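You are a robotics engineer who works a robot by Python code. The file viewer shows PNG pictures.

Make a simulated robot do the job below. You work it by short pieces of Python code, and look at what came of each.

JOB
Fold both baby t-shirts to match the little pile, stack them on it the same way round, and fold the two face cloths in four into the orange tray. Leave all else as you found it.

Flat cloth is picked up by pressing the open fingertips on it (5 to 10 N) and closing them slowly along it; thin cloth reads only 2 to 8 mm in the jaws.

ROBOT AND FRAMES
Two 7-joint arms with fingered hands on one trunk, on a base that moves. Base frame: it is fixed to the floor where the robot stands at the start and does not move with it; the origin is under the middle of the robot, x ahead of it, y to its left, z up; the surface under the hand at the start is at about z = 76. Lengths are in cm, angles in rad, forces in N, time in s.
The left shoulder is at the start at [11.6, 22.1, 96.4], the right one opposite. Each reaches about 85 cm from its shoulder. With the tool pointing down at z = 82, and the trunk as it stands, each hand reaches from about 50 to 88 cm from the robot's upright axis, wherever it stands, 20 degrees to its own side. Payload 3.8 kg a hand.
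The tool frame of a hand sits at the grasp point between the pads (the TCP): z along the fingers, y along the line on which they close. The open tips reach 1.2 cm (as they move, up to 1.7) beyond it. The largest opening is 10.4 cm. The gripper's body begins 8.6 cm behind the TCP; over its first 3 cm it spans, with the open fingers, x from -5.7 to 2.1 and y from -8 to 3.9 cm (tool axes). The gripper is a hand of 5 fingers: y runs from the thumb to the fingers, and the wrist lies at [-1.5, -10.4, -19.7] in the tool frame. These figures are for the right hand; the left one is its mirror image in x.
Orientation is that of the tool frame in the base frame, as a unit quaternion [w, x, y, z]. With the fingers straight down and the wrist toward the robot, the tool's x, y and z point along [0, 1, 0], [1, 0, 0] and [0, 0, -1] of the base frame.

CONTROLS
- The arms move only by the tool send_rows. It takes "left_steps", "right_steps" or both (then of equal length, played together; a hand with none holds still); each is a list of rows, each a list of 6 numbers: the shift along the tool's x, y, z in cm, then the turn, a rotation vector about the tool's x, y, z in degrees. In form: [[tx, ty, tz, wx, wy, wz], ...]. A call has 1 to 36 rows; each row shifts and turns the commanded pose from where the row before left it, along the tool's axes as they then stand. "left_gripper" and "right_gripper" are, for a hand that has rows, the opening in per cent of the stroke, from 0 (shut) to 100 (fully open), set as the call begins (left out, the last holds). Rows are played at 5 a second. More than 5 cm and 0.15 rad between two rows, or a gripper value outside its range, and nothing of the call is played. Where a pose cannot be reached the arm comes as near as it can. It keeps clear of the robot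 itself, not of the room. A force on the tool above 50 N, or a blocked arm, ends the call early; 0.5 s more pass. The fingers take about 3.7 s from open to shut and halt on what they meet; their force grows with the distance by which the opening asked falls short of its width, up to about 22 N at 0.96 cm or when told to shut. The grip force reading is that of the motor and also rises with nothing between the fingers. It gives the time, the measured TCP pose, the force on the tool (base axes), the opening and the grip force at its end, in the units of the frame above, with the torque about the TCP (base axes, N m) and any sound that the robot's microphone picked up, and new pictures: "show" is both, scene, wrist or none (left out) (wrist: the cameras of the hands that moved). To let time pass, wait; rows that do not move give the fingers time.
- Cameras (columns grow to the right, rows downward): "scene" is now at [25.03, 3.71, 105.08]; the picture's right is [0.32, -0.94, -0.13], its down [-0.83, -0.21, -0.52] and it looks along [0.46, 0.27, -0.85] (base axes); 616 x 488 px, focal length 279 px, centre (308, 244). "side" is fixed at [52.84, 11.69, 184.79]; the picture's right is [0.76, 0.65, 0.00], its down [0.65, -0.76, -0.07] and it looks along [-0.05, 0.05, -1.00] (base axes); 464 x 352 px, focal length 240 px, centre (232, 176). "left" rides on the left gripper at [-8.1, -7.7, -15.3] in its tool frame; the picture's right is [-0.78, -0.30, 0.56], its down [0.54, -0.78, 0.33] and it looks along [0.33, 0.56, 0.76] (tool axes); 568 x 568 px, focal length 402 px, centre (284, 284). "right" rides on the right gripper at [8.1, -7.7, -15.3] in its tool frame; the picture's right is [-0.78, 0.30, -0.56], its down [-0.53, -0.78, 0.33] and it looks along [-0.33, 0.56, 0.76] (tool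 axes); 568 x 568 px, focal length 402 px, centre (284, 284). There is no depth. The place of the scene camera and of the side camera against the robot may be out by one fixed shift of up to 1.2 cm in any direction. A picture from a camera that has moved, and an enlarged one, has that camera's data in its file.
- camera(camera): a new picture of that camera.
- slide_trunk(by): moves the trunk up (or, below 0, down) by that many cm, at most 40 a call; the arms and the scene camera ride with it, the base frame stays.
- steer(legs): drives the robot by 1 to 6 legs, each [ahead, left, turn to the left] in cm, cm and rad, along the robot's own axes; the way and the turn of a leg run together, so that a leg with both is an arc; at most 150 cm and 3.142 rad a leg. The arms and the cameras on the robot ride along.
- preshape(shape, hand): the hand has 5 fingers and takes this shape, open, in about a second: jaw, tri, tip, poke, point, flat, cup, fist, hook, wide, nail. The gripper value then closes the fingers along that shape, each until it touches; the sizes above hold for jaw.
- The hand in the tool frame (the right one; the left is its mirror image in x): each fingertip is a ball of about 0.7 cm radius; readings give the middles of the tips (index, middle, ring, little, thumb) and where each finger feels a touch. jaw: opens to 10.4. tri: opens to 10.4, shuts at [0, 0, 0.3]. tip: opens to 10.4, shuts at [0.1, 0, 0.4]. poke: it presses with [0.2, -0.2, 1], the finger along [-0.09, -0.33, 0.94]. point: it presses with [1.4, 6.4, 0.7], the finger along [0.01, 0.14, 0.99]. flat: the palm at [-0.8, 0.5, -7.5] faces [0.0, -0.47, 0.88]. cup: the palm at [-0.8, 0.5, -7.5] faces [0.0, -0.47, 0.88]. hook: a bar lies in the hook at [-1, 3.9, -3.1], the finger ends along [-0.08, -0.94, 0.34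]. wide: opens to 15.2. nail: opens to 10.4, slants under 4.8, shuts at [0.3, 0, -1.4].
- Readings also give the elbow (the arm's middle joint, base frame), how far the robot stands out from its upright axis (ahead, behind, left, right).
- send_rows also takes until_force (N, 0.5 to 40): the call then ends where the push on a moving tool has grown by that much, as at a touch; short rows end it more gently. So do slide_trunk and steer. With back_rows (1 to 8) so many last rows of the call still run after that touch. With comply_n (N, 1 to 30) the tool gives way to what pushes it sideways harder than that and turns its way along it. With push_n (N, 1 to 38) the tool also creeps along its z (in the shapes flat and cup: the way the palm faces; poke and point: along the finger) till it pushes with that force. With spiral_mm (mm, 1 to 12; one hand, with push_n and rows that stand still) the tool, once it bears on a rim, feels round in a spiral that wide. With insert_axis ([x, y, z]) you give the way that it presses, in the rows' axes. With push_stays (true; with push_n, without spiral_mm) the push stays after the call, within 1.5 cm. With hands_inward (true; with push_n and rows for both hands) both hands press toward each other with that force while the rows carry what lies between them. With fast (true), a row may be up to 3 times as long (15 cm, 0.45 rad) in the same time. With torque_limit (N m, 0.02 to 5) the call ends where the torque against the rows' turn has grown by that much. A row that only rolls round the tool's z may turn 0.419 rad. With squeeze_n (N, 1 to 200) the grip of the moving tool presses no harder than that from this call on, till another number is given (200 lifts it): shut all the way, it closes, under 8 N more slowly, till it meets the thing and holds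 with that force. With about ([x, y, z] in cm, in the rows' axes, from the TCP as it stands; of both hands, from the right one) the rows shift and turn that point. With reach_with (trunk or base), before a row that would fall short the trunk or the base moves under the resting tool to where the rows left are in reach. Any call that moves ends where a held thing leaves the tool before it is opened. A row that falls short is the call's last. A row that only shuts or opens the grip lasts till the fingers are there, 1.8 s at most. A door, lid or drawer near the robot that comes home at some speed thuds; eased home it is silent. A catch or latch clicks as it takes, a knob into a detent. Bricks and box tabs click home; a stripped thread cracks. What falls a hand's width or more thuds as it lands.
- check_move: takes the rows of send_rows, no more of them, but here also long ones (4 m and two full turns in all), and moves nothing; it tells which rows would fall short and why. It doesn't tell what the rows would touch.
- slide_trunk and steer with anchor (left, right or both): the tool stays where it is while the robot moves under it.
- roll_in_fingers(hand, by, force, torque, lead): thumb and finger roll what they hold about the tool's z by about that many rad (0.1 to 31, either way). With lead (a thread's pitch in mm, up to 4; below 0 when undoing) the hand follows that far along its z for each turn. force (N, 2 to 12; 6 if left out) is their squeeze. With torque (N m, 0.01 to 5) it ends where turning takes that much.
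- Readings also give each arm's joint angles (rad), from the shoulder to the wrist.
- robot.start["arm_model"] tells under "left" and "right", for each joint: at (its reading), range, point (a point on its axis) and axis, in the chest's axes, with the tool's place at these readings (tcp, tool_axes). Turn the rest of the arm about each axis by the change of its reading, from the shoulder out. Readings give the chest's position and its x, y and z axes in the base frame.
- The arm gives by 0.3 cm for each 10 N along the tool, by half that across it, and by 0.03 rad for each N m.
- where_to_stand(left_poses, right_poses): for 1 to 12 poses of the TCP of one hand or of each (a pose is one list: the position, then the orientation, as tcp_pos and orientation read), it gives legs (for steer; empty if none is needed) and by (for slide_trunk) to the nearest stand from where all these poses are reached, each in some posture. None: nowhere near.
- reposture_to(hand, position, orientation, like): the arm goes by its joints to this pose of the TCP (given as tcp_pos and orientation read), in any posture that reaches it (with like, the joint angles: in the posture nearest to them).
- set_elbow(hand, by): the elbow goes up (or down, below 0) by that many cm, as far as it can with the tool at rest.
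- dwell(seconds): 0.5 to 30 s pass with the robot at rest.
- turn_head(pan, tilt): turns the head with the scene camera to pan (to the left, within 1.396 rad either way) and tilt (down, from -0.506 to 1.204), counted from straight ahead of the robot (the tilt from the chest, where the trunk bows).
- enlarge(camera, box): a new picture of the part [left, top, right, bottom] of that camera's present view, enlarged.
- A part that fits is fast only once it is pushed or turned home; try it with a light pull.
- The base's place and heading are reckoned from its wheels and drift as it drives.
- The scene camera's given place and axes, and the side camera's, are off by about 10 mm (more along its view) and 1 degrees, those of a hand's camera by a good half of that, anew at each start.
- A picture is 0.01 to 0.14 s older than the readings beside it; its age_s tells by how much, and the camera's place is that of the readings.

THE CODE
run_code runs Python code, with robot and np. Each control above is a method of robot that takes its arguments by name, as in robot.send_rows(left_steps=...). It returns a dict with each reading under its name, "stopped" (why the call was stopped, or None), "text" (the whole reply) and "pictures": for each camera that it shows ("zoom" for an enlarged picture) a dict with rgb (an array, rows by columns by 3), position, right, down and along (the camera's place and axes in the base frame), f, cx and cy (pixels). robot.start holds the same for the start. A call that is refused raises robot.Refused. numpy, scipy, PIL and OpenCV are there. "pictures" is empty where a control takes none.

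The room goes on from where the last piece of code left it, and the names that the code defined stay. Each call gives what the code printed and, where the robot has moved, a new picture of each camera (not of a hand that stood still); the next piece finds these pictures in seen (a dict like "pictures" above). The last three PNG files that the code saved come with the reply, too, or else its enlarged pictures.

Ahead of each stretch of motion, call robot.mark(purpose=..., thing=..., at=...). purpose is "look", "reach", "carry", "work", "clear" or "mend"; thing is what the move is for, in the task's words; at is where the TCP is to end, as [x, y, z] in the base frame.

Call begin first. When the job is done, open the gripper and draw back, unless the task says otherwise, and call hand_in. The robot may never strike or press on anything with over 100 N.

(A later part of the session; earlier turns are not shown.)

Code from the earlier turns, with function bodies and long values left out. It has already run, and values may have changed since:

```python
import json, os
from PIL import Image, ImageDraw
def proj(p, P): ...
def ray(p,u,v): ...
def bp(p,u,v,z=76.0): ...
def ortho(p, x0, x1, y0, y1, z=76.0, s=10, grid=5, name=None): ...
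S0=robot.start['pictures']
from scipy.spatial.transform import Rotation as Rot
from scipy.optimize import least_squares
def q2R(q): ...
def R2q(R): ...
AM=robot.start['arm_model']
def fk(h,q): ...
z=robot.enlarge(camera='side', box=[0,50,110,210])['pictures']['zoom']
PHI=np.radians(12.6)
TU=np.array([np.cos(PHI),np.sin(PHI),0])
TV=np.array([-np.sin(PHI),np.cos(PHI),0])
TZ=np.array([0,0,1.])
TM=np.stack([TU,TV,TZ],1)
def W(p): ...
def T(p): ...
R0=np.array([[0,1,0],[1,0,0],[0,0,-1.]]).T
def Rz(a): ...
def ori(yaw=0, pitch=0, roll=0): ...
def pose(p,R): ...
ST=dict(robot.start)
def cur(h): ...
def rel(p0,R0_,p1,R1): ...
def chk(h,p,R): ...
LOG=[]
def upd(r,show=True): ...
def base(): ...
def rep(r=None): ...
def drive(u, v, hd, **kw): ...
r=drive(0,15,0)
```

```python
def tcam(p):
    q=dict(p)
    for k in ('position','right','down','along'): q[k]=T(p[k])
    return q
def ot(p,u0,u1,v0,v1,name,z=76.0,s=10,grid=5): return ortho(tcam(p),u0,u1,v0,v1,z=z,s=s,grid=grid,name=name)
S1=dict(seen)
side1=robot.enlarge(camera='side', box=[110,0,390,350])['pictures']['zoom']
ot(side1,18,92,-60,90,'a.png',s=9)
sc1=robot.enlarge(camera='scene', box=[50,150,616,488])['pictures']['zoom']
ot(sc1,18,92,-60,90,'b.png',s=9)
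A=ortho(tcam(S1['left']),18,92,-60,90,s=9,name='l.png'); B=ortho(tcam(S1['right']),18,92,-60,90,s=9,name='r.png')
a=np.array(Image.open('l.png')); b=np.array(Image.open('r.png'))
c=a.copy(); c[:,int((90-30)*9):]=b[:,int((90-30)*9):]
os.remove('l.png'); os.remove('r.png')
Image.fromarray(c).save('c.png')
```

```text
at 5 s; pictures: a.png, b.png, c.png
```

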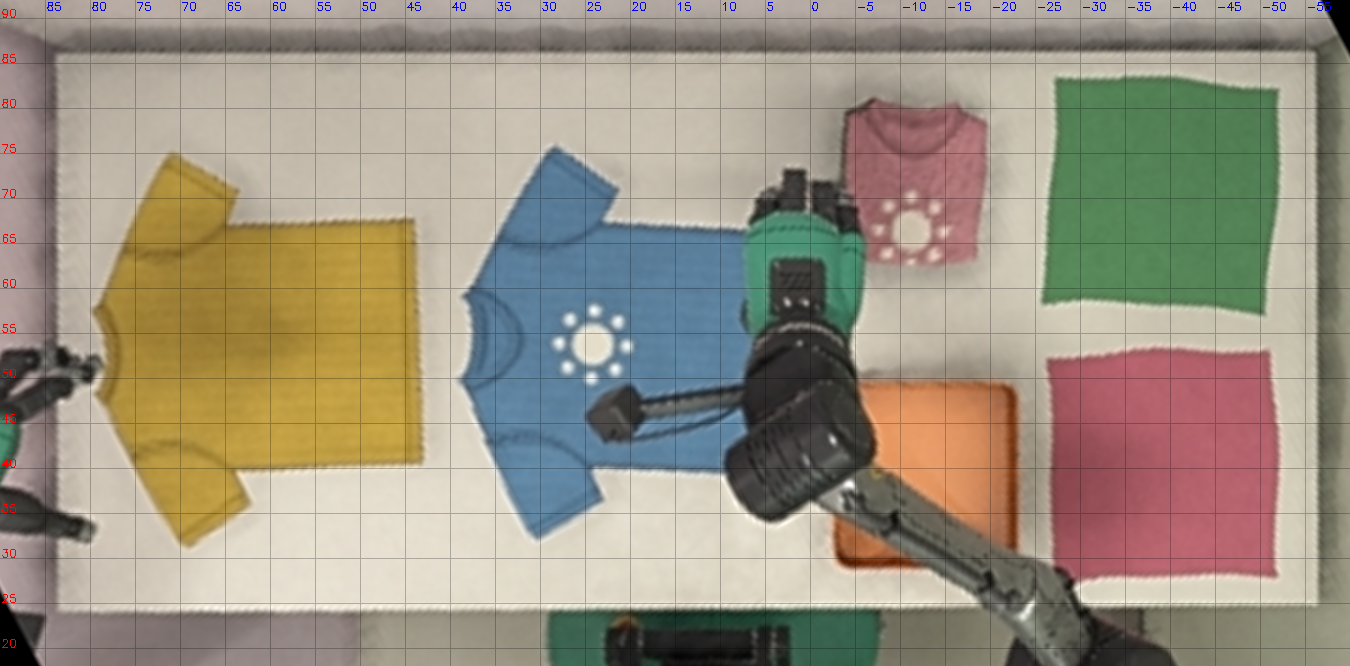

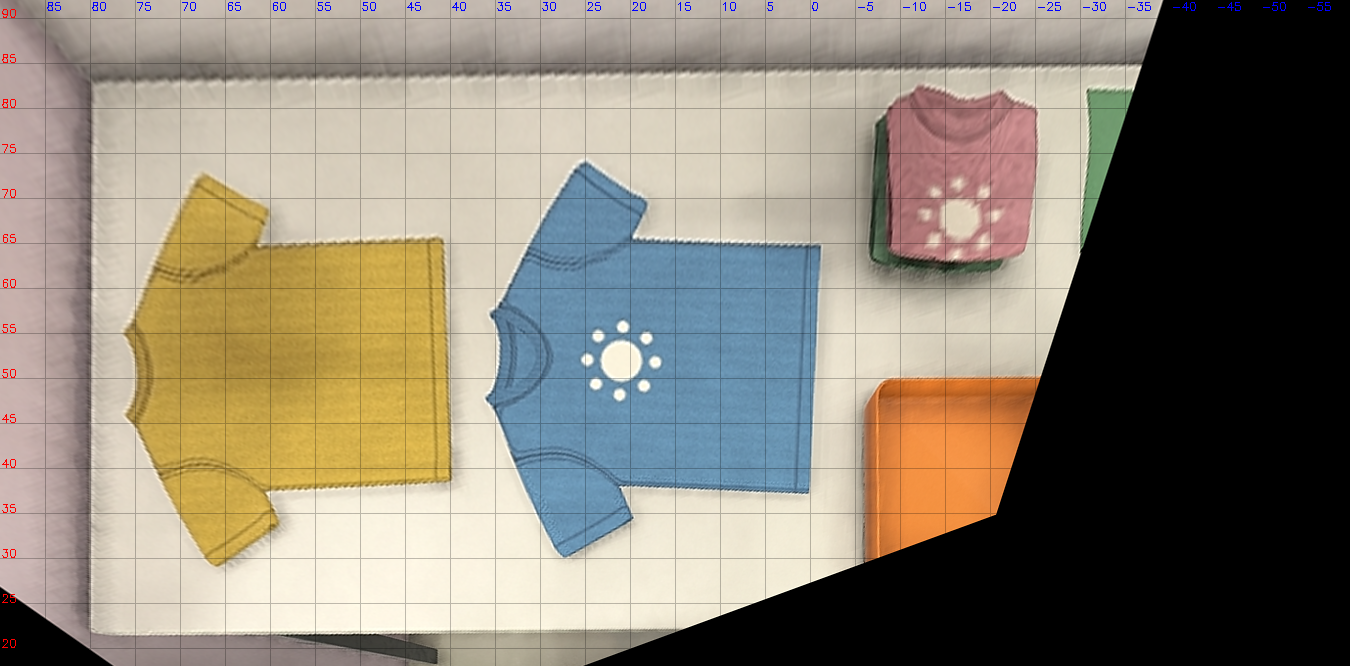

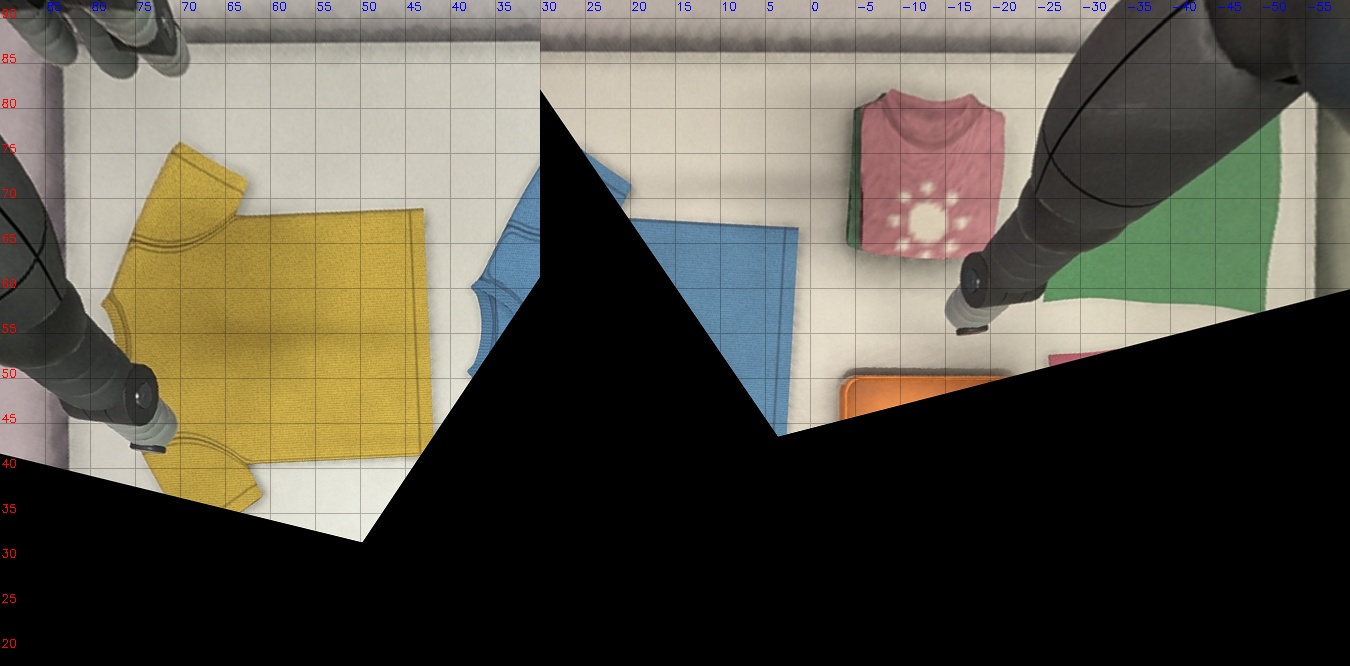

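```python
ot(S0['scene'],18,92,-60,90,'a.png',s=9)
ot(S0['left'],18,92,-60,90,'l.png',s=9); ot(S0['right'],18,92,-60,90,'r.png',s=9)
a=np.array(Image.open('l.png')); b=np.array(Image.open('r.png'))
c=a.copy(); c[:,int((90+2)*9):]=b[:,int((90+2)*9):]
os.remove('l.png'); os.remove('r.png')
Image.fromarray(c).save('b.png')
# fingertips in scene view
im=Image.fromarray(S1['scene']['rgb']).resize((616*2,488*2),Image.BICUBIC); d=ImageDraw.Draw(im)
for h in ('left','right'):
    R=q2R(ST[h+'_orientation'])
    for f in ST[h+'_fingertips']:
        uv=proj(S1['scene'],np.array(ST[h+'_tcp_pos'])+R@np.array(f))*2
        d.ellipse([uv[0]-3,uv[1]-3,uv[0]+3,uv[1]+3],outline='red'); print(h,(uv).round(0))
im.crop((0,0,1232,500)).save('c.png')
```

```text
left [420. 270.]
left [403. 268.]
left [387. 260.]
left [363. 238.]
left [316. 331.]
right [1042.  286.]
right [1068.  290.]
right [1097.  285.]
right [1137.  264.]
right [1089.  361.]
at 5 s; pictures: a.png, b.png, c.png
```

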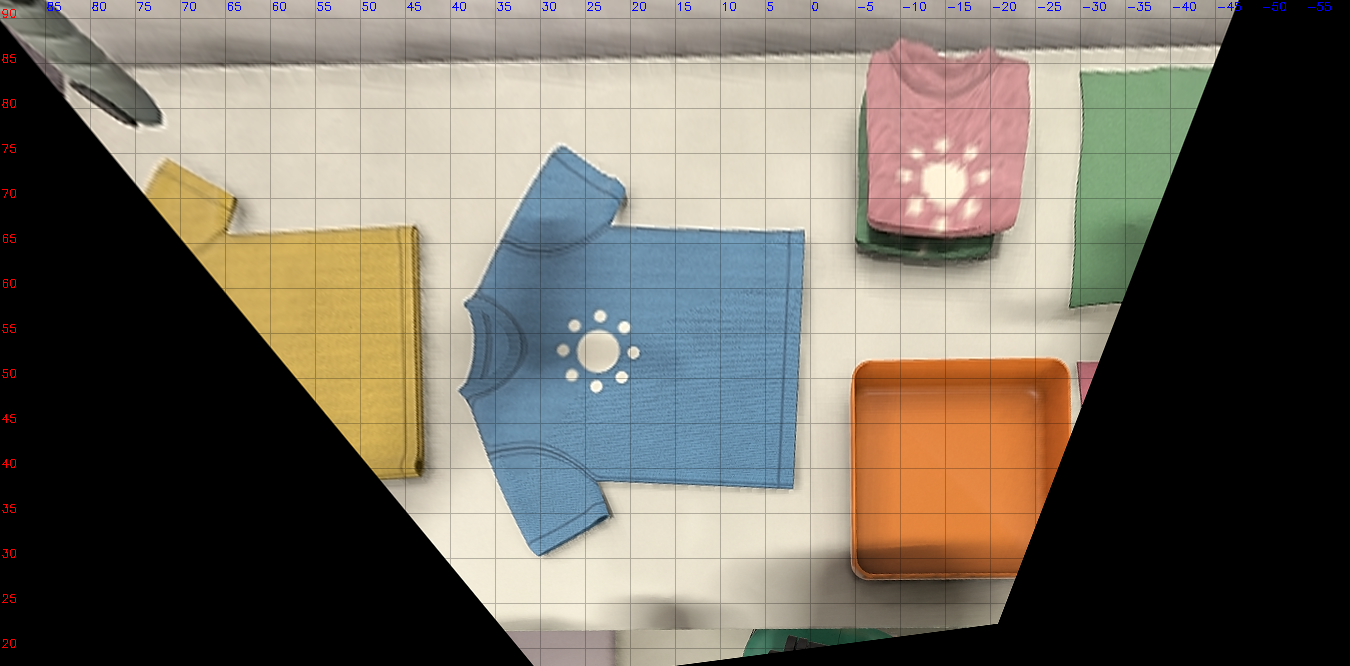

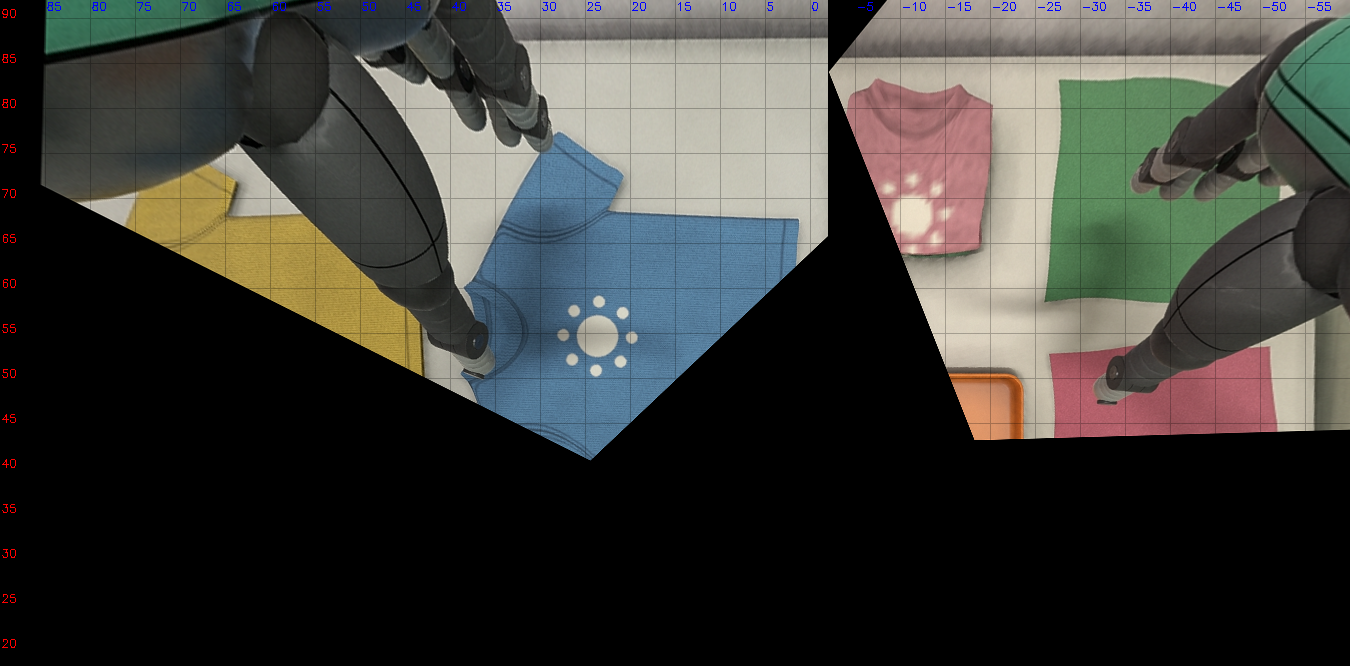

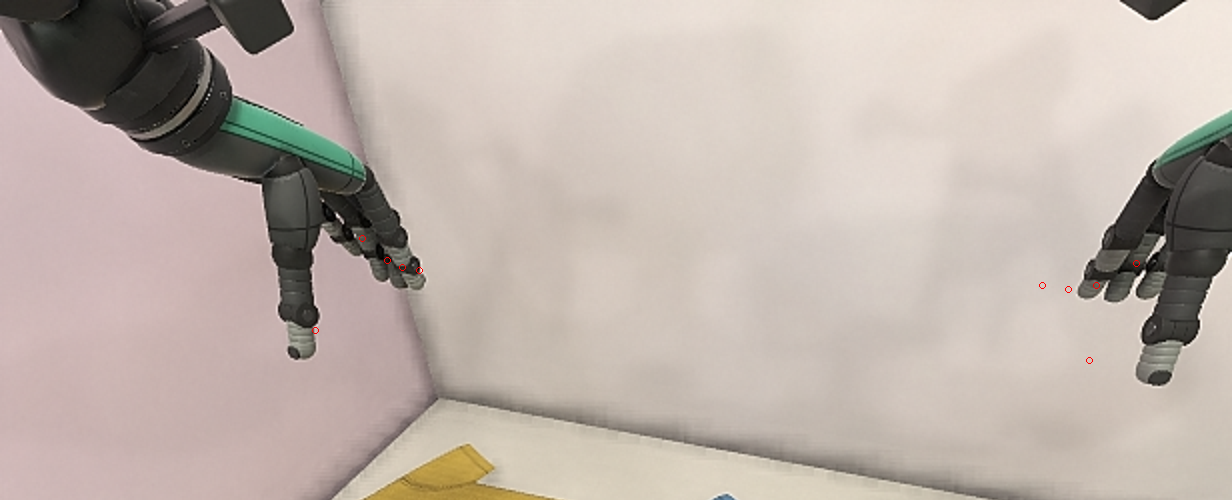

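```python
OBS={
('side',1):(side1,dict(Yfst=(172,153),Yfcb=(239,190),Yfa=(227,225),Yfh=(414,218),Ynh=(423,463),Yncb=(250,505),Ynst=(188,547),Ynf=(94,309),Bfst=(554,146),Bfcb=(619,188),Bfa=(603,223),Bnst=(536,539),Bncb=(604,500),Bsun=(592,344),Gnl=(1043,303),Gnr=(1265,315),Gfl=(1056,78),Pfl=(1047,359),Pfr=(1270,350),Tfl=(55,53),Tnl=(57,610))),
('scene',1):(sc1,dict(Yfst=(203,174),Yfcb=(269,210),Yfa=(258,246),Yfh=(443,238),Ynh=(451,481),Yncb=(279,524),Ynst=(216,567),Ynf=(124,333),Bfst=(584,161),Bfcb=(648,203),Bfa=(632,239),Bnst=(565,557),Bncb=(633,519),Bsun=(621,360),Bfh=(821,245),Bnh=(809,493),Gfl=(1087,89),Tfl=(92,82),Tnl=(91,633))),
('left',1):(S1['left'],dict(Yfst=(180,142),Yfcb=(247,179),Yfa=(236,216),Yfh=(424,208),Yncb=(263,495),Ynf=(101,302))),
('right',1):(S1['right'],dict(Bfcb=(631,185),Bfh=(798,228),Gnl=(1043,301),Gnr=(1264,313),Pfl=(1048,355))),
('scene',0):(S0['scene'],dict(Yfa=(227,233),Yfh=(417,226),Ynh=(421,476),Bfst=(562,145),Bfa=(611,225),Bfh=(805,230),Bnh=(793,489),Bncb=(611,517),Bnst=(538,555),Bsun=(598,351),Gfl=(1081,72),Gnl=(1070,307),Pfl=(1077,362))),
('left',0):(S0['left'],dict(Bfst=(559,131),Bfcb=(624,175),Bfa=(609,211),Bfh=(799,219),Bsun=(597,336),Yfa=(227,216),Yfcb=(238,182))),
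('right',0):(S0['right'],dict(Gfl=(1060,80),Gnl=(1045,301),Pfl=(1049,353),Pfr=(1270,346))),
}
obs=[]; init={}
for (c,k),(p,dd) in OBS.items():
    tp=tcam(p)
    for n,(a,b) in dd.items():
        P=np.array([92-b/9,90-a/9,76.]); obs.append((c,k,tp,n,proj(tp,P),np.linalg.norm(P-tp['position']))); init.setdefault(n,P[:2])
names=list(init); cams=['side','scene','left','right']
def corr(tp,x):
    M=np.stack([tp['right'],tp['down'],tp['along']],1); q=dict(tp)
    q['position']=tp['position']+M@x[:3]; M2=M@Rot.from_rotvec(np.radians(x[3:6])).as_matrix()
    q['right'],q['down'],q['along']=M2.T
    return q
tips=[]
for h,i,uv in [('left',0,(417,281)),('left',4,(301,347)),('right',0,(1088,288)),('right',4,(1155,368))]:
    tips.append((T(np.array(ST[h+'_tcp_pos'])+q2R(ST[h+'_orientation'])@np.array(ST[h+'_fingertips'][i])),np.array(uv)/2))
def res(x):
    r=[]; C={c:x[6*i:6*i+6] for i,c in enumerate(cams)}; dr=x[24:27]; zt=x[27]; P=x[28:].reshape(-1,2)
    for c,k,tp,n,uv,dist in obs:
        p=np.r_[P[names.index(n)],zt+(0.3 if n[0] in 'YB' else 0.1 if n[0]!='T' else 0)]
        if k==1 and c!='side':
            p=Rz(dr[2])@(p-[0,15,0])+[dr[0],15+dr[1],0]
        r+=list((proj(corr(tp,C[c]),p)-uv)*dist/tp['f']/0.2)
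    tp=tcam(S1['scene'])
    for p,uv in tips: r+=list((proj(corr(tp,C['scene']),p)-uv)*35/tp['f']/0.5)
    for c in cams:
        s=(1.3,1.0) if c in('side','scene') else (0.5,0.6)
        r+=list(C[c][:3]/s[0])+list(C[c][3:]/s[1])
    r+=list(dr/[0.5,0.5,0.5])+[(zt-76)/0.7]
    return np.array(r)
x0=np.r_[np.zeros(27),76,np.array([init[n] for n in names]).ravel()]
sol=least_squares(res,x0,loss='soft_l1'); x=sol.x
CAL={c:x[6*i:6*i+6] for i,c in enumerate(cams)}
for c in cams: print(c,CAL[c].round(2))
print('drift',x[24:27].round(2),'zt',x[27].round(2),'rms',np.sqrt(np.mean(res(x)**2)))
PT={n:x[28+2*i:30+2*i] for i,n in enumerate(names)}
print({n:tuple(v.round(1)) for n,v in PT.items()})
print(res(x)[2*len(obs):2*len(obs)+8].round(1))
```

```text
side [ 0.79  0.4   0.95 -0.16 -0.35 -0.05]
scene [-0.76 -1.1   2.99  0.6  -0.2   0.29]
left [ 0.23  0.12  0.44 -0.31  0.59  0.42]
right [ 0.02 -0.01 -0.54  0.29 -0.01 -0.38]
drift [-0.01 -0.33  0.1 ] zt 75.88 rms 0.43097300595093174
{'Yfst': (np.float64(75.1), np.float64(69.4)), 'Yfcb': (np.float64(71.0), np.float64(62.1)), 'Yfa': (np.float64(67.2), np.float64(63.3)), 'Yfh': (np.float64(67.8), np.float64(42.9)), 'Ynh': (np.float64(41.1), np.float64(42.0)), 'Yncb': (np.float64(36.6), np.float64(60.9)), 'Ynst': (np.float64(31.8), np.float64(67.8)), 'Ynf': (np.float64(57.8), np.float64(78.1)), 'Bfst': (np.float64(76.1), np.float64(27.4)), 'Bfcb': (np.float64(71.3), np.float64(20.4)), 'Bfa': (np.float64(67.5), np.float64(22.2)), 'Bnst': (np.float64(32.7), np.float64(29.6)), 'Bncb': (np.float64(36.8), np.float64(22.1)), 'Bsun': (np.float64(54.2), np.float64(23.5)), 'Gnl': (np.float64(58.6), np.float64(-26.0)), 'Gnr': (np.float64(57.5), np.float64(-50.7)), 'Gfl': (np.float64(83.6), np.float64(-27.5)), 'Pfl': (np.float64(52.6), np.float64(-26.6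)), 'Pfr': (np.float64(53.7), np.float64(-51.3)), 'Tfl': (np.float64(86.0), np.float64(82.3)), 'Tnl': (np.float64(24.8), np.float64(82.2)), 'Bfh': (np.float64(66.6), np.float64(1.7)), 'Bnh': (np.float64(39.5), np.float64(3.1))}
[ 0.1 -0.5  0.5 -0.5 -0.3  0.2 -0.7  0.4]
at 5 s; pictures: none, as the robot has not moved
```

```python
from scipy.interpolate import PchipInterpolator, CubicSpline
from scipy.spatial.transform import Slerp
def cc(p,c): return corr(tcam(p),CAL[c])
def oc(p,c,u0,u1,v0,v1,name,z=76.1,s=10,grid=5): return ortho(cc(p,c),u0,u1,v0,v1,z=z,s=s,grid=grid,name=name)
def plan(wps,step=3.5,rot=7.0,ease=True,nmin=2):
    # wps: {hand:[(pos,R),...]} same count; smooth curve through them, both hands in step
    P={};Rs={}
    for h,w in wps.items():
        p0,Rc=cur(h); P[h]=np.array([p0]+[np.array(a[0],float) for a in w]); L=[Rc]
        for a in w: L.append(L[-1] if a[1] is None else a[1])
        Rs[h]=Rot.from_matrix(np.array(L))
    n=len(next(iter(P.values())))
    seg=np.zeros(n-1)
    for h in P:
        seg=np.maximum(seg,np.linalg.norm(np.diff(P[h],axis=0),axis=1)/step)
        seg=np.maximum(seg,np.degrees((Rs[h][:-1].inv()*Rs[h][1:]).magnitude())/rot)
    tk=np.r_[0,np.cumsum(np.maximum(seg,1e-3))]
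    N=max(nmin,int(np.ceil(tk[-1]+(1.5 if ease else 0))))
    while True:
        w=np.ones(N)
        if ease and N>=5: w[0]=w[-1]=0.45; w[1]=w[-2]=0.8
        ts=np.r_[0,np.cumsum(w)]/w.sum()*tk[-1]; ts[-1]=tk[-1]
        out={};ok=True;tr={}
        for h in P:
            pp=PchipInterpolator(tk,P[h])(ts); rr=Slerp(tk,Rs[h])(np.clip(ts,0,tk[-1])).as_matrix()
            rows=[[float(x) for x in rel(pp[i],rr[i],pp[i+1],rr[i+1])] for i in range(N)]
            a=np.array(rows)
            if np.linalg.norm(a[:,:3],axis=1).max()>4.9 or np.linalg.norm(a[:,3:],axis=1).max()>8.4: ok=False
            out[h+'_steps']=rows; tr[h]=(pp,rr)
        if ok: return out,tr
        N+=1
def go(L=None,R=None,gl=None,gr=None,step=3.5,rot=7.0,ease=True,dry=False,force=False,show=True,**kw):
    wps={}
    if L: wps['left']=L
    if R: wps['right']=R
    rows,tr=plan(wps,step,rot,ease)
    N=len(next(iter(rows.values())))
    if N<=36:
        c=robot.check_move(**rows)['text']
        if dry or not c.startswith('every row'):
            print('CHECK',N,c if not c.startswith('every row') else 'ok')
            if dry or not force: return None
    else:
        print('too many rows',N); return None
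    if gl is not None: kw['left_gripper']=gl
    if gr is not None: kw['right_gripper']=gr
    return upd(robot.send_rows(**rows,**kw),show)
def mark(purpose,thing,p): robot.mark(purpose=purpose,thing=thing,at=[float(x) for x in W(p)])
def tipsT(h):
    p,R=cur(h); return np.array([p+T(R@np.array(f)) for f in ST[h+'_fingertips']])
mark('reach','blue baby t-shirt',[71.3,26.3,77.5])
r=drive(7.5,14.7,0)
r=upd(robot.turn_head(pan=0.0,tilt=0.9),False)
r=go(L=[([68,32,97],ori(-6)),([71.3,26.2,83],ori(-8))],R=[([65.5,3,97],ori(6)),([64.8,3.6,83],ori(8))],gl=38,gr=38)
print(r['text'])
```

```text
left tcp [ 54.5  51.6 113.8] F [-0.5  0.   0.2] gap 10.37 gf 0.0 elb [ 19.  65. 115.] q [ 0.84  1.29 -0.21  1.98  1.27 -1.59  0.45]
right tcp [ 66.3   2.  113.3] F [-0.  -0.2 -0.2] gap 10.37 gf 0.0 elb [ 37. -20. 115.] q [ 1.42  0.52 -0.84  1.62  0.82 -1.74  0.74]
t 6.4 base [ 7.6 14.7 -0.1] chest [  7.4  14.6 119.9]
left tcp [71.3 26.2 83. ] F [-0.5  0.2  0.2] gap 4.03 gf 0.1 elb [ 33.  46. 102.] q [ 0.93  0.41 -0.89  1.28  0.53 -1.07  0.54]
right tcp [64.8  3.7 83. ] F [-0.  -0.2  0. ] gap 3.89 gf 0.1 elb [ 31. -22. 103.] q [ 0.89  0.59 -1.03  1.61  0.52 -1.14  0.78]
t 11.8 base [ 7.5 14.7 -0.1] chest [  7.3  14.5 119.9]
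t: 11.8
left_tcp_pos: [63.85, 41.16, 83.0]
left_orientation: [0.001, 0.678, 0.735, 0.0]
left_ft_force: [-0.5, 0.1, 0.2]
left_moment: [-0.01, -0.06, 0.0]
left_finger_gap: 4.03
left_grasp_force: 0.1
left_shape: jaw
left_fingertips: [[-0.63, 2.7, 0.39], [1.15, 2.71, 0.27], [2.67, 2.75, -0.01], [4.16, 2.87, -1.2], [0.04, -2.76, 0.37]]
left_joint angles: [0.927, 0.41, -0.894, 1.285, 0.527, -1.072, 0.543]
left_elbow: [22.1, 52.3, 102.4]
right_tcp_pos: [62.43, 17.73, 82.95]
right_orientation: [-0.001, 0.571, 0.821, -0.001]
right_ft_force: [0.0, -0.2, 0.0]
right_moment: [0.02, 0.0, 0.01]
right_finger_gap: 3.89
right_grasp_force: 0.1
right_shape: jaw
right_fingertips: [[0.68, 2.73, 0.43], [-1.16, 2.72, 0.37], [-2.66, 2.8, 0.0], [-4.19, 2.9, -1.21], [0.13, -2.77, 0.28]]
right_joint angles: [0.887, 0.592, -1.031, 1.609, 0.518, -1.138, 0.775]
right_elbow: [34.6, -14.5, 102.69]
left joints allow a turn about the tool's z of: [1.222, -1.396]
right joints allow a turn about the tool's z of: [1.92, -1.92]
trunk travel left (down, up): [-27.1, 18.6]
robot x, y, heading: [4.14, 15.97, 0.218]
stands out: [70.0, 38.0, 40.0, 44.0]
chest position: [3.92, 15.78, 119.92]
chest axes: [[0.9714, 0.2188, -0.0919], [-0.2198, 0.9756, 0.0], [0.0896, 0.0202, 0.9958]]
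head pan, tilt: [0.0, 0.901]
at 12 s; pictures: scene, right, left, side
```

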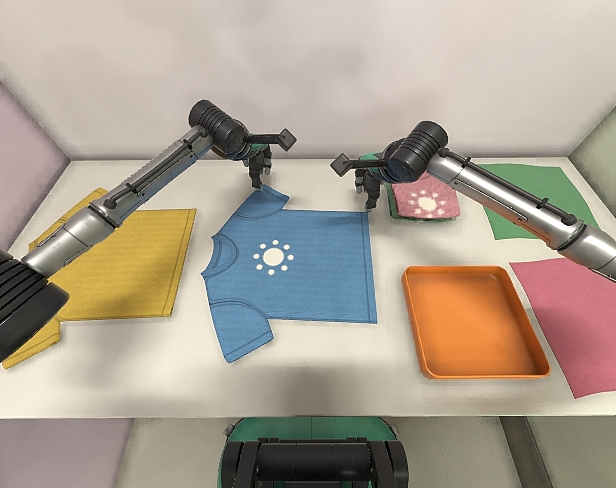

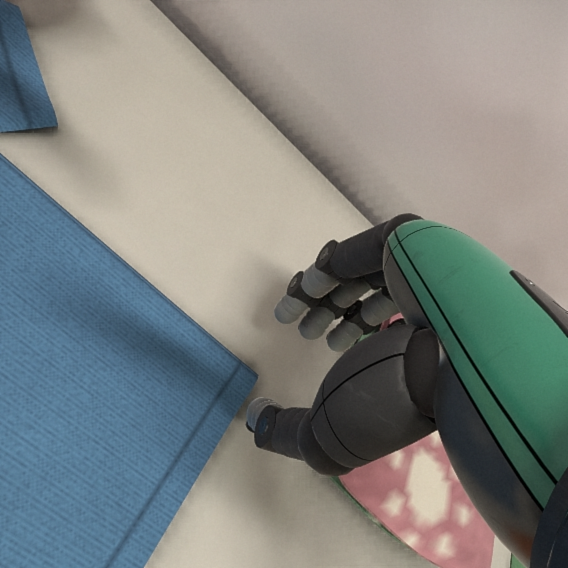

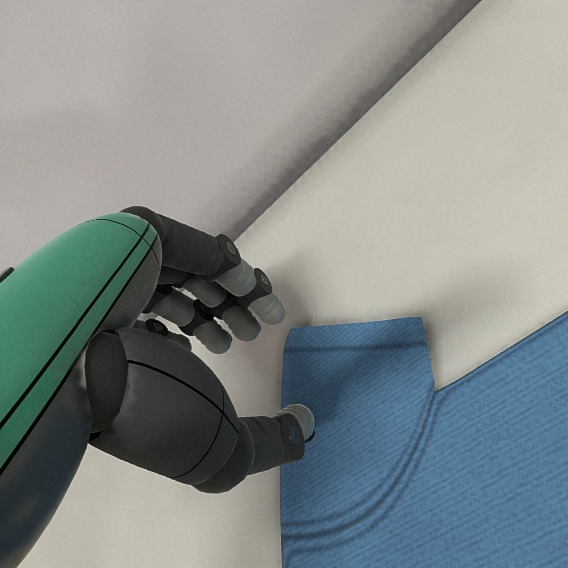

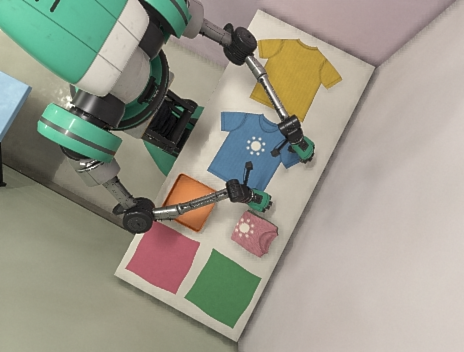

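```python
def local(h,name,half=9,z=76.2,s=30,pic=None,cam=None,ctr=None):
    cam=cam or h; p,_=cur(h); 
    if ctr is not None: p=np.array(ctr,float)
    u0,u1,v0,v1=round(p[0]-half),round(p[0]+half),round(p[1]-half),round(p[1]+half)
    oc(pic or seen[cam],cam,u0,u1,v0,v1,name,z=z,s=s,grid=2)
    im=Image.open(name); d=ImageDraw.Draw(im)
    for t in tipsT(h)[[0,1,2,4]]:
        c=((v1-t[1])*s,(u1-t[0])*s); d.ellipse([c[0]-.7*s,c[1]-.7*s,c[0]+.7*s,c[1]+.7*s],outline='red')
    im.save(name); return im
def hcat(ims,name):
    H=max(i.size[1] for i in ims); o=Image.new('RGB',(sum(i.size[0] for i in ims),H)); x=0
    for i in ims: o.paste(i,(x,0)); x+=i.size[0]
    o.save(name)
def both(name='w.png',**kw):
    a=local('left',name,**kw).copy(); b=local('right',name,**kw).copy(); hcat([a,b],name)
both()
_=oc(seen['scene'],'scene',18,92,-60,90,'a.png',s=9)
```

```text
at 12 s; pictures: w.png, a.png
```

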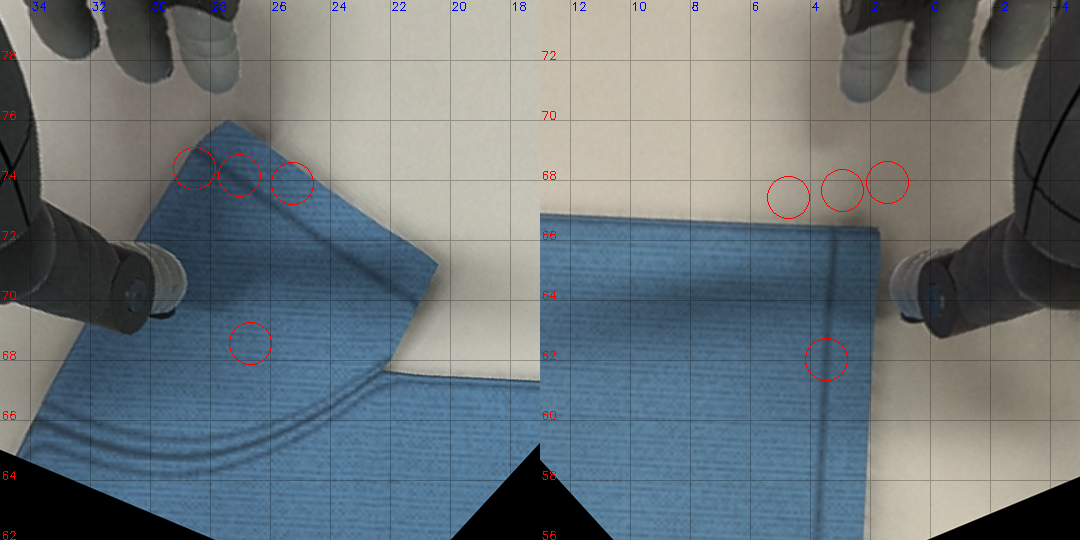

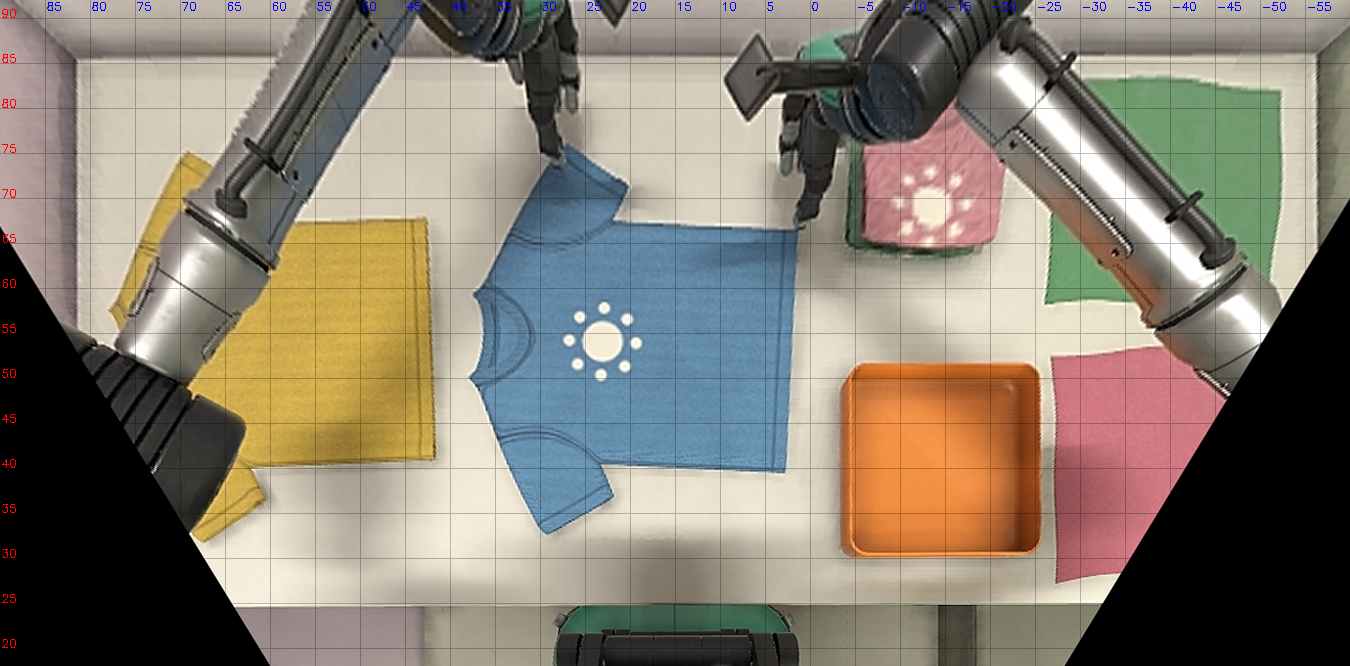

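```python
def still(hs,n,**kw):
    return upd(robot.send_rows(**{h+'_steps':[[0,0,0,0,0,0]]*n for h in hs},**kw),False)
r=go(L=[([71.5,26.4,78.2],None)],R=[([64.7,3.7,78.2],None)],step=2.0,show=False)
r=still(['left','right'],7,push_n=7); print(r['text']); rep(r)
```

```text
t: 15.0
left_tcp_pos: [64.05, 41.28, 77.49]
left_orientation: [0.003, 0.678, 0.735, 0.002]
left_ft_force: [-0.7, 0.6, 7.9]
left_mean force: [-0.09, 0.15, 3.82]
left_moment: [0.04, -0.1, 0.02]
left_finger_gap: 3.67
left_grasp_force: 0.0
left_shape: jaw
left_fingertips: [[-0.63, 2.7, 0.39], [1.14, 2.6, 0.42], [2.67, 2.75, -0.01], [4.16, 2.87, -1.2], [0.04, -2.76, 0.37]]
left_joint angles: [0.883, 0.354, -0.911, 1.136, 0.485, -0.927, 0.525]
left_elbow: [21.99, 50.7, 101.01]
right_tcp_pos: [62.34, 17.74, 77.32]
right_orientation: [-0.002, 0.571, 0.821, -0.001]
right_ft_force: [0.3, -0.2, 7.2]
right_mean force: [0.01, -0.25, 3.87]
right_moment: [-0.08, 0.2, 0.01]
right_finger_gap: 3.96
right_grasp_force: 0.0
right_shape: jaw
right_fingertips: [[0.65, 2.7, 0.32], [-1.16, 2.72, 0.37], [-2.66, 2.8, 0.0], [-4.19, 2.9, -1.21], [0.13, -2.77, 0.28]]
right_joint angles: [0.838, 0.553, -1.08, 1.487, 0.459, -1.007, 0.794]
right_elbow: [33.91, -13.6, 101.29]
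left joints allow a turn about the tool's z of: [1.047, -1.222]
right joints allow a turn about the tool's z of: [1.745, -1.571]
trunk travel left (down, up): [-27.1, 18.6]
robot x, y, heading: [4.14, 15.97, 0.218]
stands out: [70.0, 38.0, 38.0, 43.0]
chest position: [3.75, 15.76, 119.92]
chest axes: [[0.9716, 0.2189, -0.0903], [-0.2198, 0.9755, 0.0], [0.0881, 0.0199, 0.9959]]
head pan, tilt: [0.0, 0.901]
left tcp [71.5 26.3 77.5] F [-0.6  0.7  7.9] gap 3.67 gf 0.0 elb [ 33.  45. 101.] q [ 0.88  0.35 -0.91  1.14  0.48 -0.93  0.52]
right tcp [64.7  3.7 77.3] F [ 0.2 -0.3  7.2] gap 3.96 gf 0.0 elb [ 30. -21. 101.] q [ 0.84  0.55 -1.08  1.49  0.46 -1.01  0.79]
t 15.0 base [ 7.5 14.7 -0.1] chest [  7.1  14.6 119.9]
at 15 s; pictures: scene, right, left, side
```

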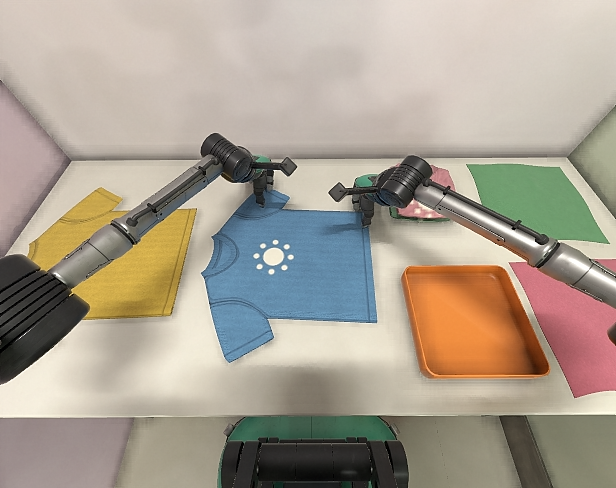

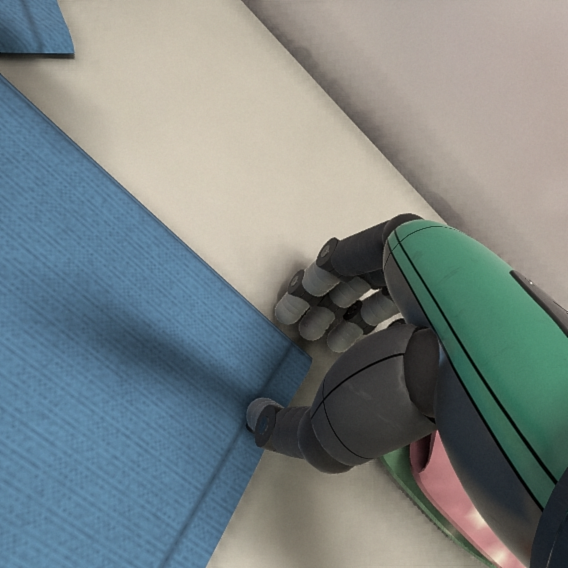

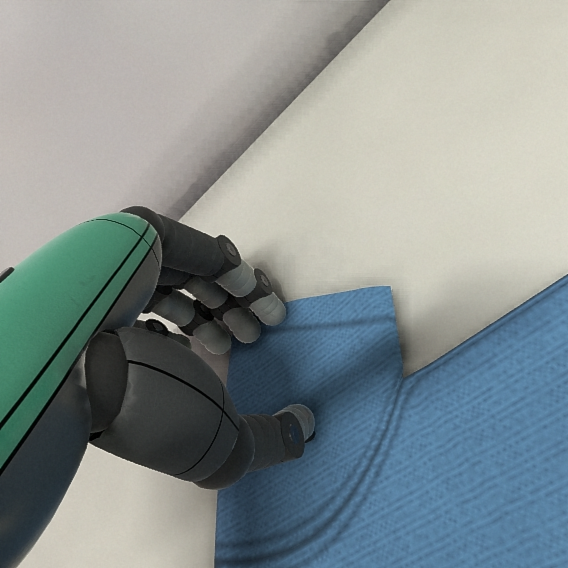

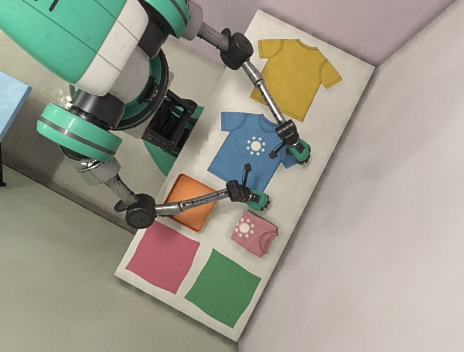

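```python
r=still(['left','right'],10,push_n=7,left_gripper=0,right_gripper=0); print(r['text']); rep(r)
def zoomw(hs=('left','right'),name='w.png'):
    ims=[]
    for h in hs:
        box=[170,230,400,460] if h=='left' else [168,230,398,460]
        ims.append(Image.fromarray(robot.enlarge(camera=h,box=box)['pictures']['zoom']['rgb']))
    hcat(ims,name)
zoomw()
```

```text
t: 19.0
left_tcp_pos: [64.05, 41.25, 77.49]
left_orientation: [0.003, 0.678, 0.735, 0.002]
left_ft_force: [-1.0, 0.7, 7.6]
left_mean force: [-0.85, -0.09, 6.9]
left_moment: [-0.06, 0.0, -0.01]
left_finger_gap: 0.0
left_grasp_force: 21.6
left_shape: jaw
left_fingertips: [[-0.67, 0.44, 0.43], [1.07, 0.3, 0.37], [2.67, 0.07, 0.05], [4.24, 0.14, -1.25], [-0.06, -0.79, 0.45]]
left_joint angles: [0.883, 0.353, -0.911, 1.133, 0.487, -0.927, 0.524]
left_elbow: [22.0, 50.6, 101.01]
right_tcp_pos: [62.35, 17.76, 77.3]
right_orientation: [-0.001, 0.571, 0.821, 0.0]
right_ft_force: [-0.2, -1.0, 6.5]
right_mean force: [-0.4, -0.7, 6.5]
right_moment: [0.01, 0.04, 0.02]
right_finger_gap: 0.0
right_grasp_force: 22.1
right_shape: jaw
right_fingertips: [[0.49, 0.28, 0.44], [-0.94, 0.31, 0.42], [-2.68, -0.1, 0.13], [-4.34, 0.15, -1.22], [0.04, -0.81, 0.37]]
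right_joint angles: [0.836, 0.553, -1.08, 1.489, 0.452, -1.004, 0.798]
right_elbow: [33.79, -13.61, 101.19]
left joints allow a turn about the tool's z of: [1.047, -1.222]
right joints allow a turn about the tool's z of: [1.745, -1.571]
trunk travel left (down, up): [-27.1, 18.6]
robot x, y, heading: [4.14, 15.97, 0.218]
stands out: [68.0, 38.0, 38.0, 43.0]
chest position: [3.73, 15.74, 119.91]
chest axes: [[0.9716, 0.2189, -0.0901], [-0.2198, 0.9755, 0.0001], [0.0879, 0.0198, 0.9959]]
head pan, tilt: [0.0, 0.901]
left tcp [71.5 26.3 77.5] F [-0.8  0.9  7.6] gap 0.0 gf 21.6 elb [ 33.  45. 101.] q [ 0.88  0.35 -0.91  1.13  0.49 -0.93  0.52]
right tcp [64.7  3.7 77.3] F [-0.4 -0.9  6.5] gap 0.0 gf 22.1 elb [ 30. -21. 101.] q [ 0.84  0.55 -1.08  1.49  0.45 -1.    0.8 ]
t 19.0 base [ 7.5 14.7 -0.1] chest [  7.1  14.5 119.9]
at 19 s; pictures: scene, right, left, side, w.png
```

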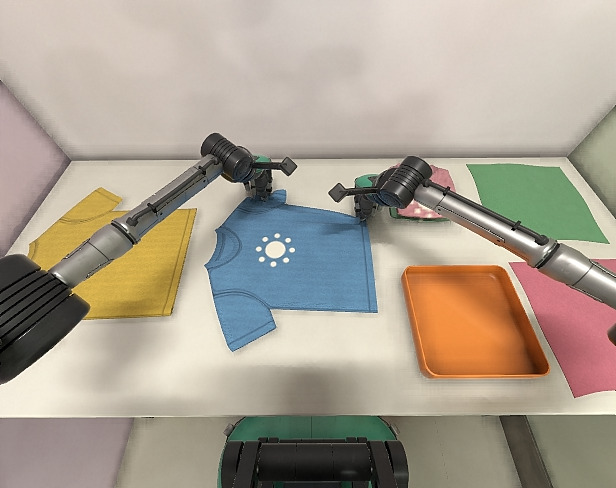

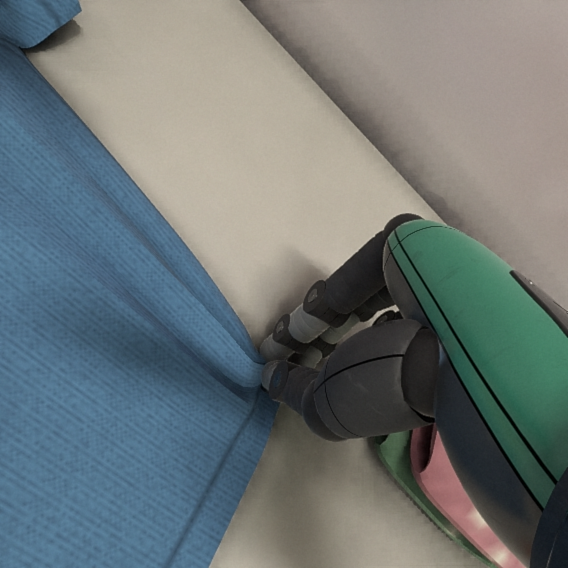

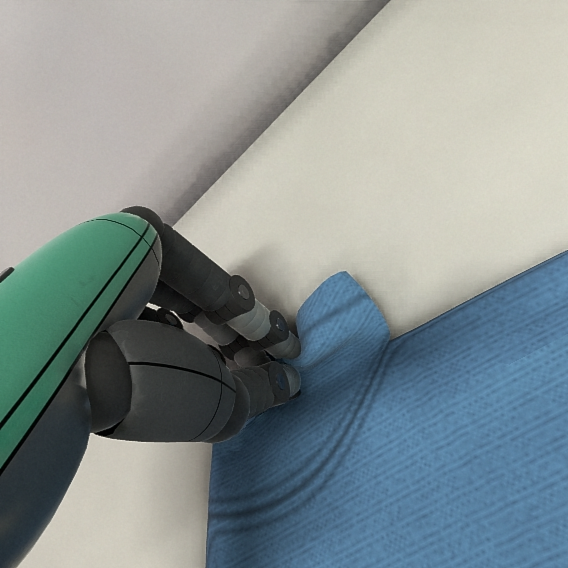

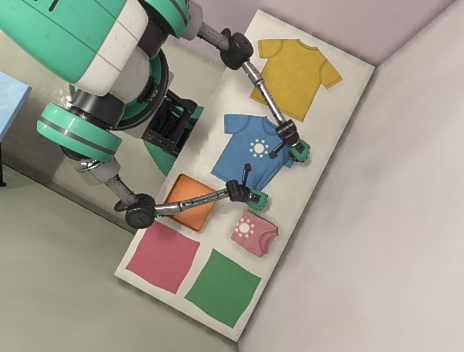

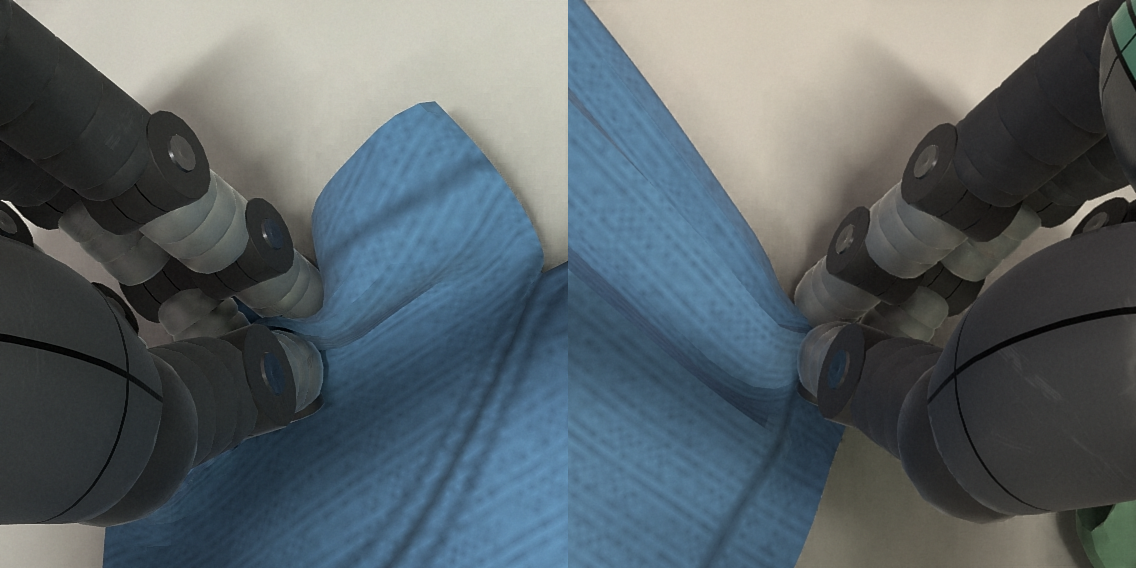

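```python
mark('work','blue baby t-shirt (turn face down)',[75,26.3,116])
r=go(L=[([71.5,26.3,82],None),([72.8,26.3,97],None),([75,26.3,116],None)],R=[([64.9,3.7,81],None),([68.3,3.7,92],None),([75,3.7,109.2],None)],step=2.6)
```

```text
left tcp [ 75.2  26.3 115.4] F [-0.2 -0.4 -0.2] gap 0.0 gf 22.6 elb [ 40.  42. 118.] q [ 1.53  0.25 -0.72  1.05  0.73 -1.57  0.34]
right tcp [ 74.9   3.7 108.8] F [-0.3  0.2 -0.2] gap 0.0 gf 22.1 elb [ 39. -15. 115.] q [ 1.45  0.35 -0.89  1.18  0.81 -1.44  0.47]
t 23.0 base [ 7.5 14.7 -0.1] chest [  7.3  14.6 119.9]
at 23 s; pictures: scene, right, left, side
```

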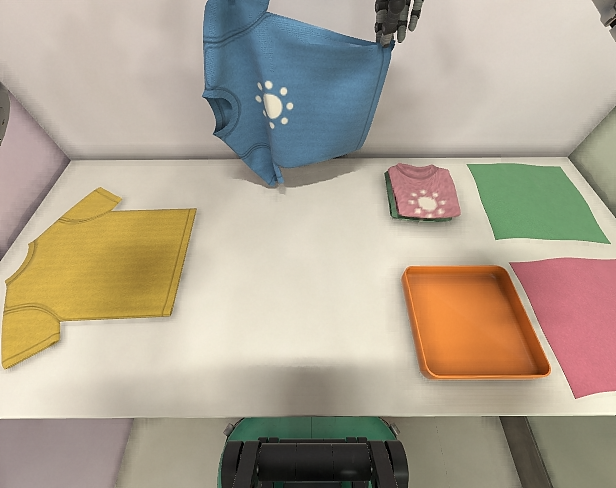

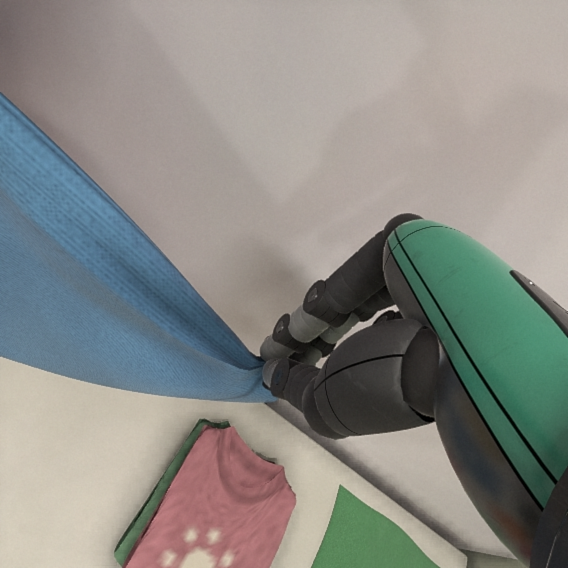

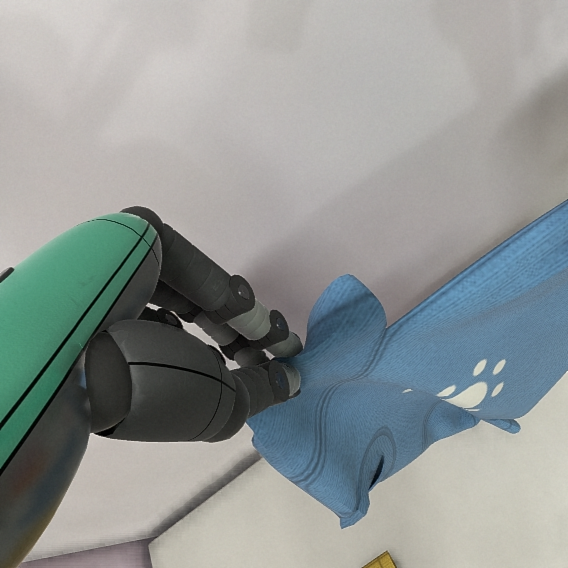

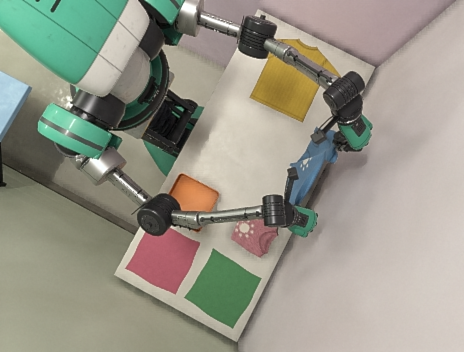

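```python
def enl(cam,box,name,sc=1.5):
    z=robot.enlarge(camera=cam,box=box)['pictures']['zoom']; im=Image.fromarray(z['rgb']); im.resize((int(im.size[0]*sc),int(im.size[1]*sc)),Image.BICUBIC).save(name); return z
za=enl('scene',[170,0,430,206],'a.png')
zb=enl('side',[260,110,380,230],'b.png',2)
zc=enl('left',[230,250,568,568],'c.png')
```

```text
at 27 s; pictures: a.png, b.png, c.png
```

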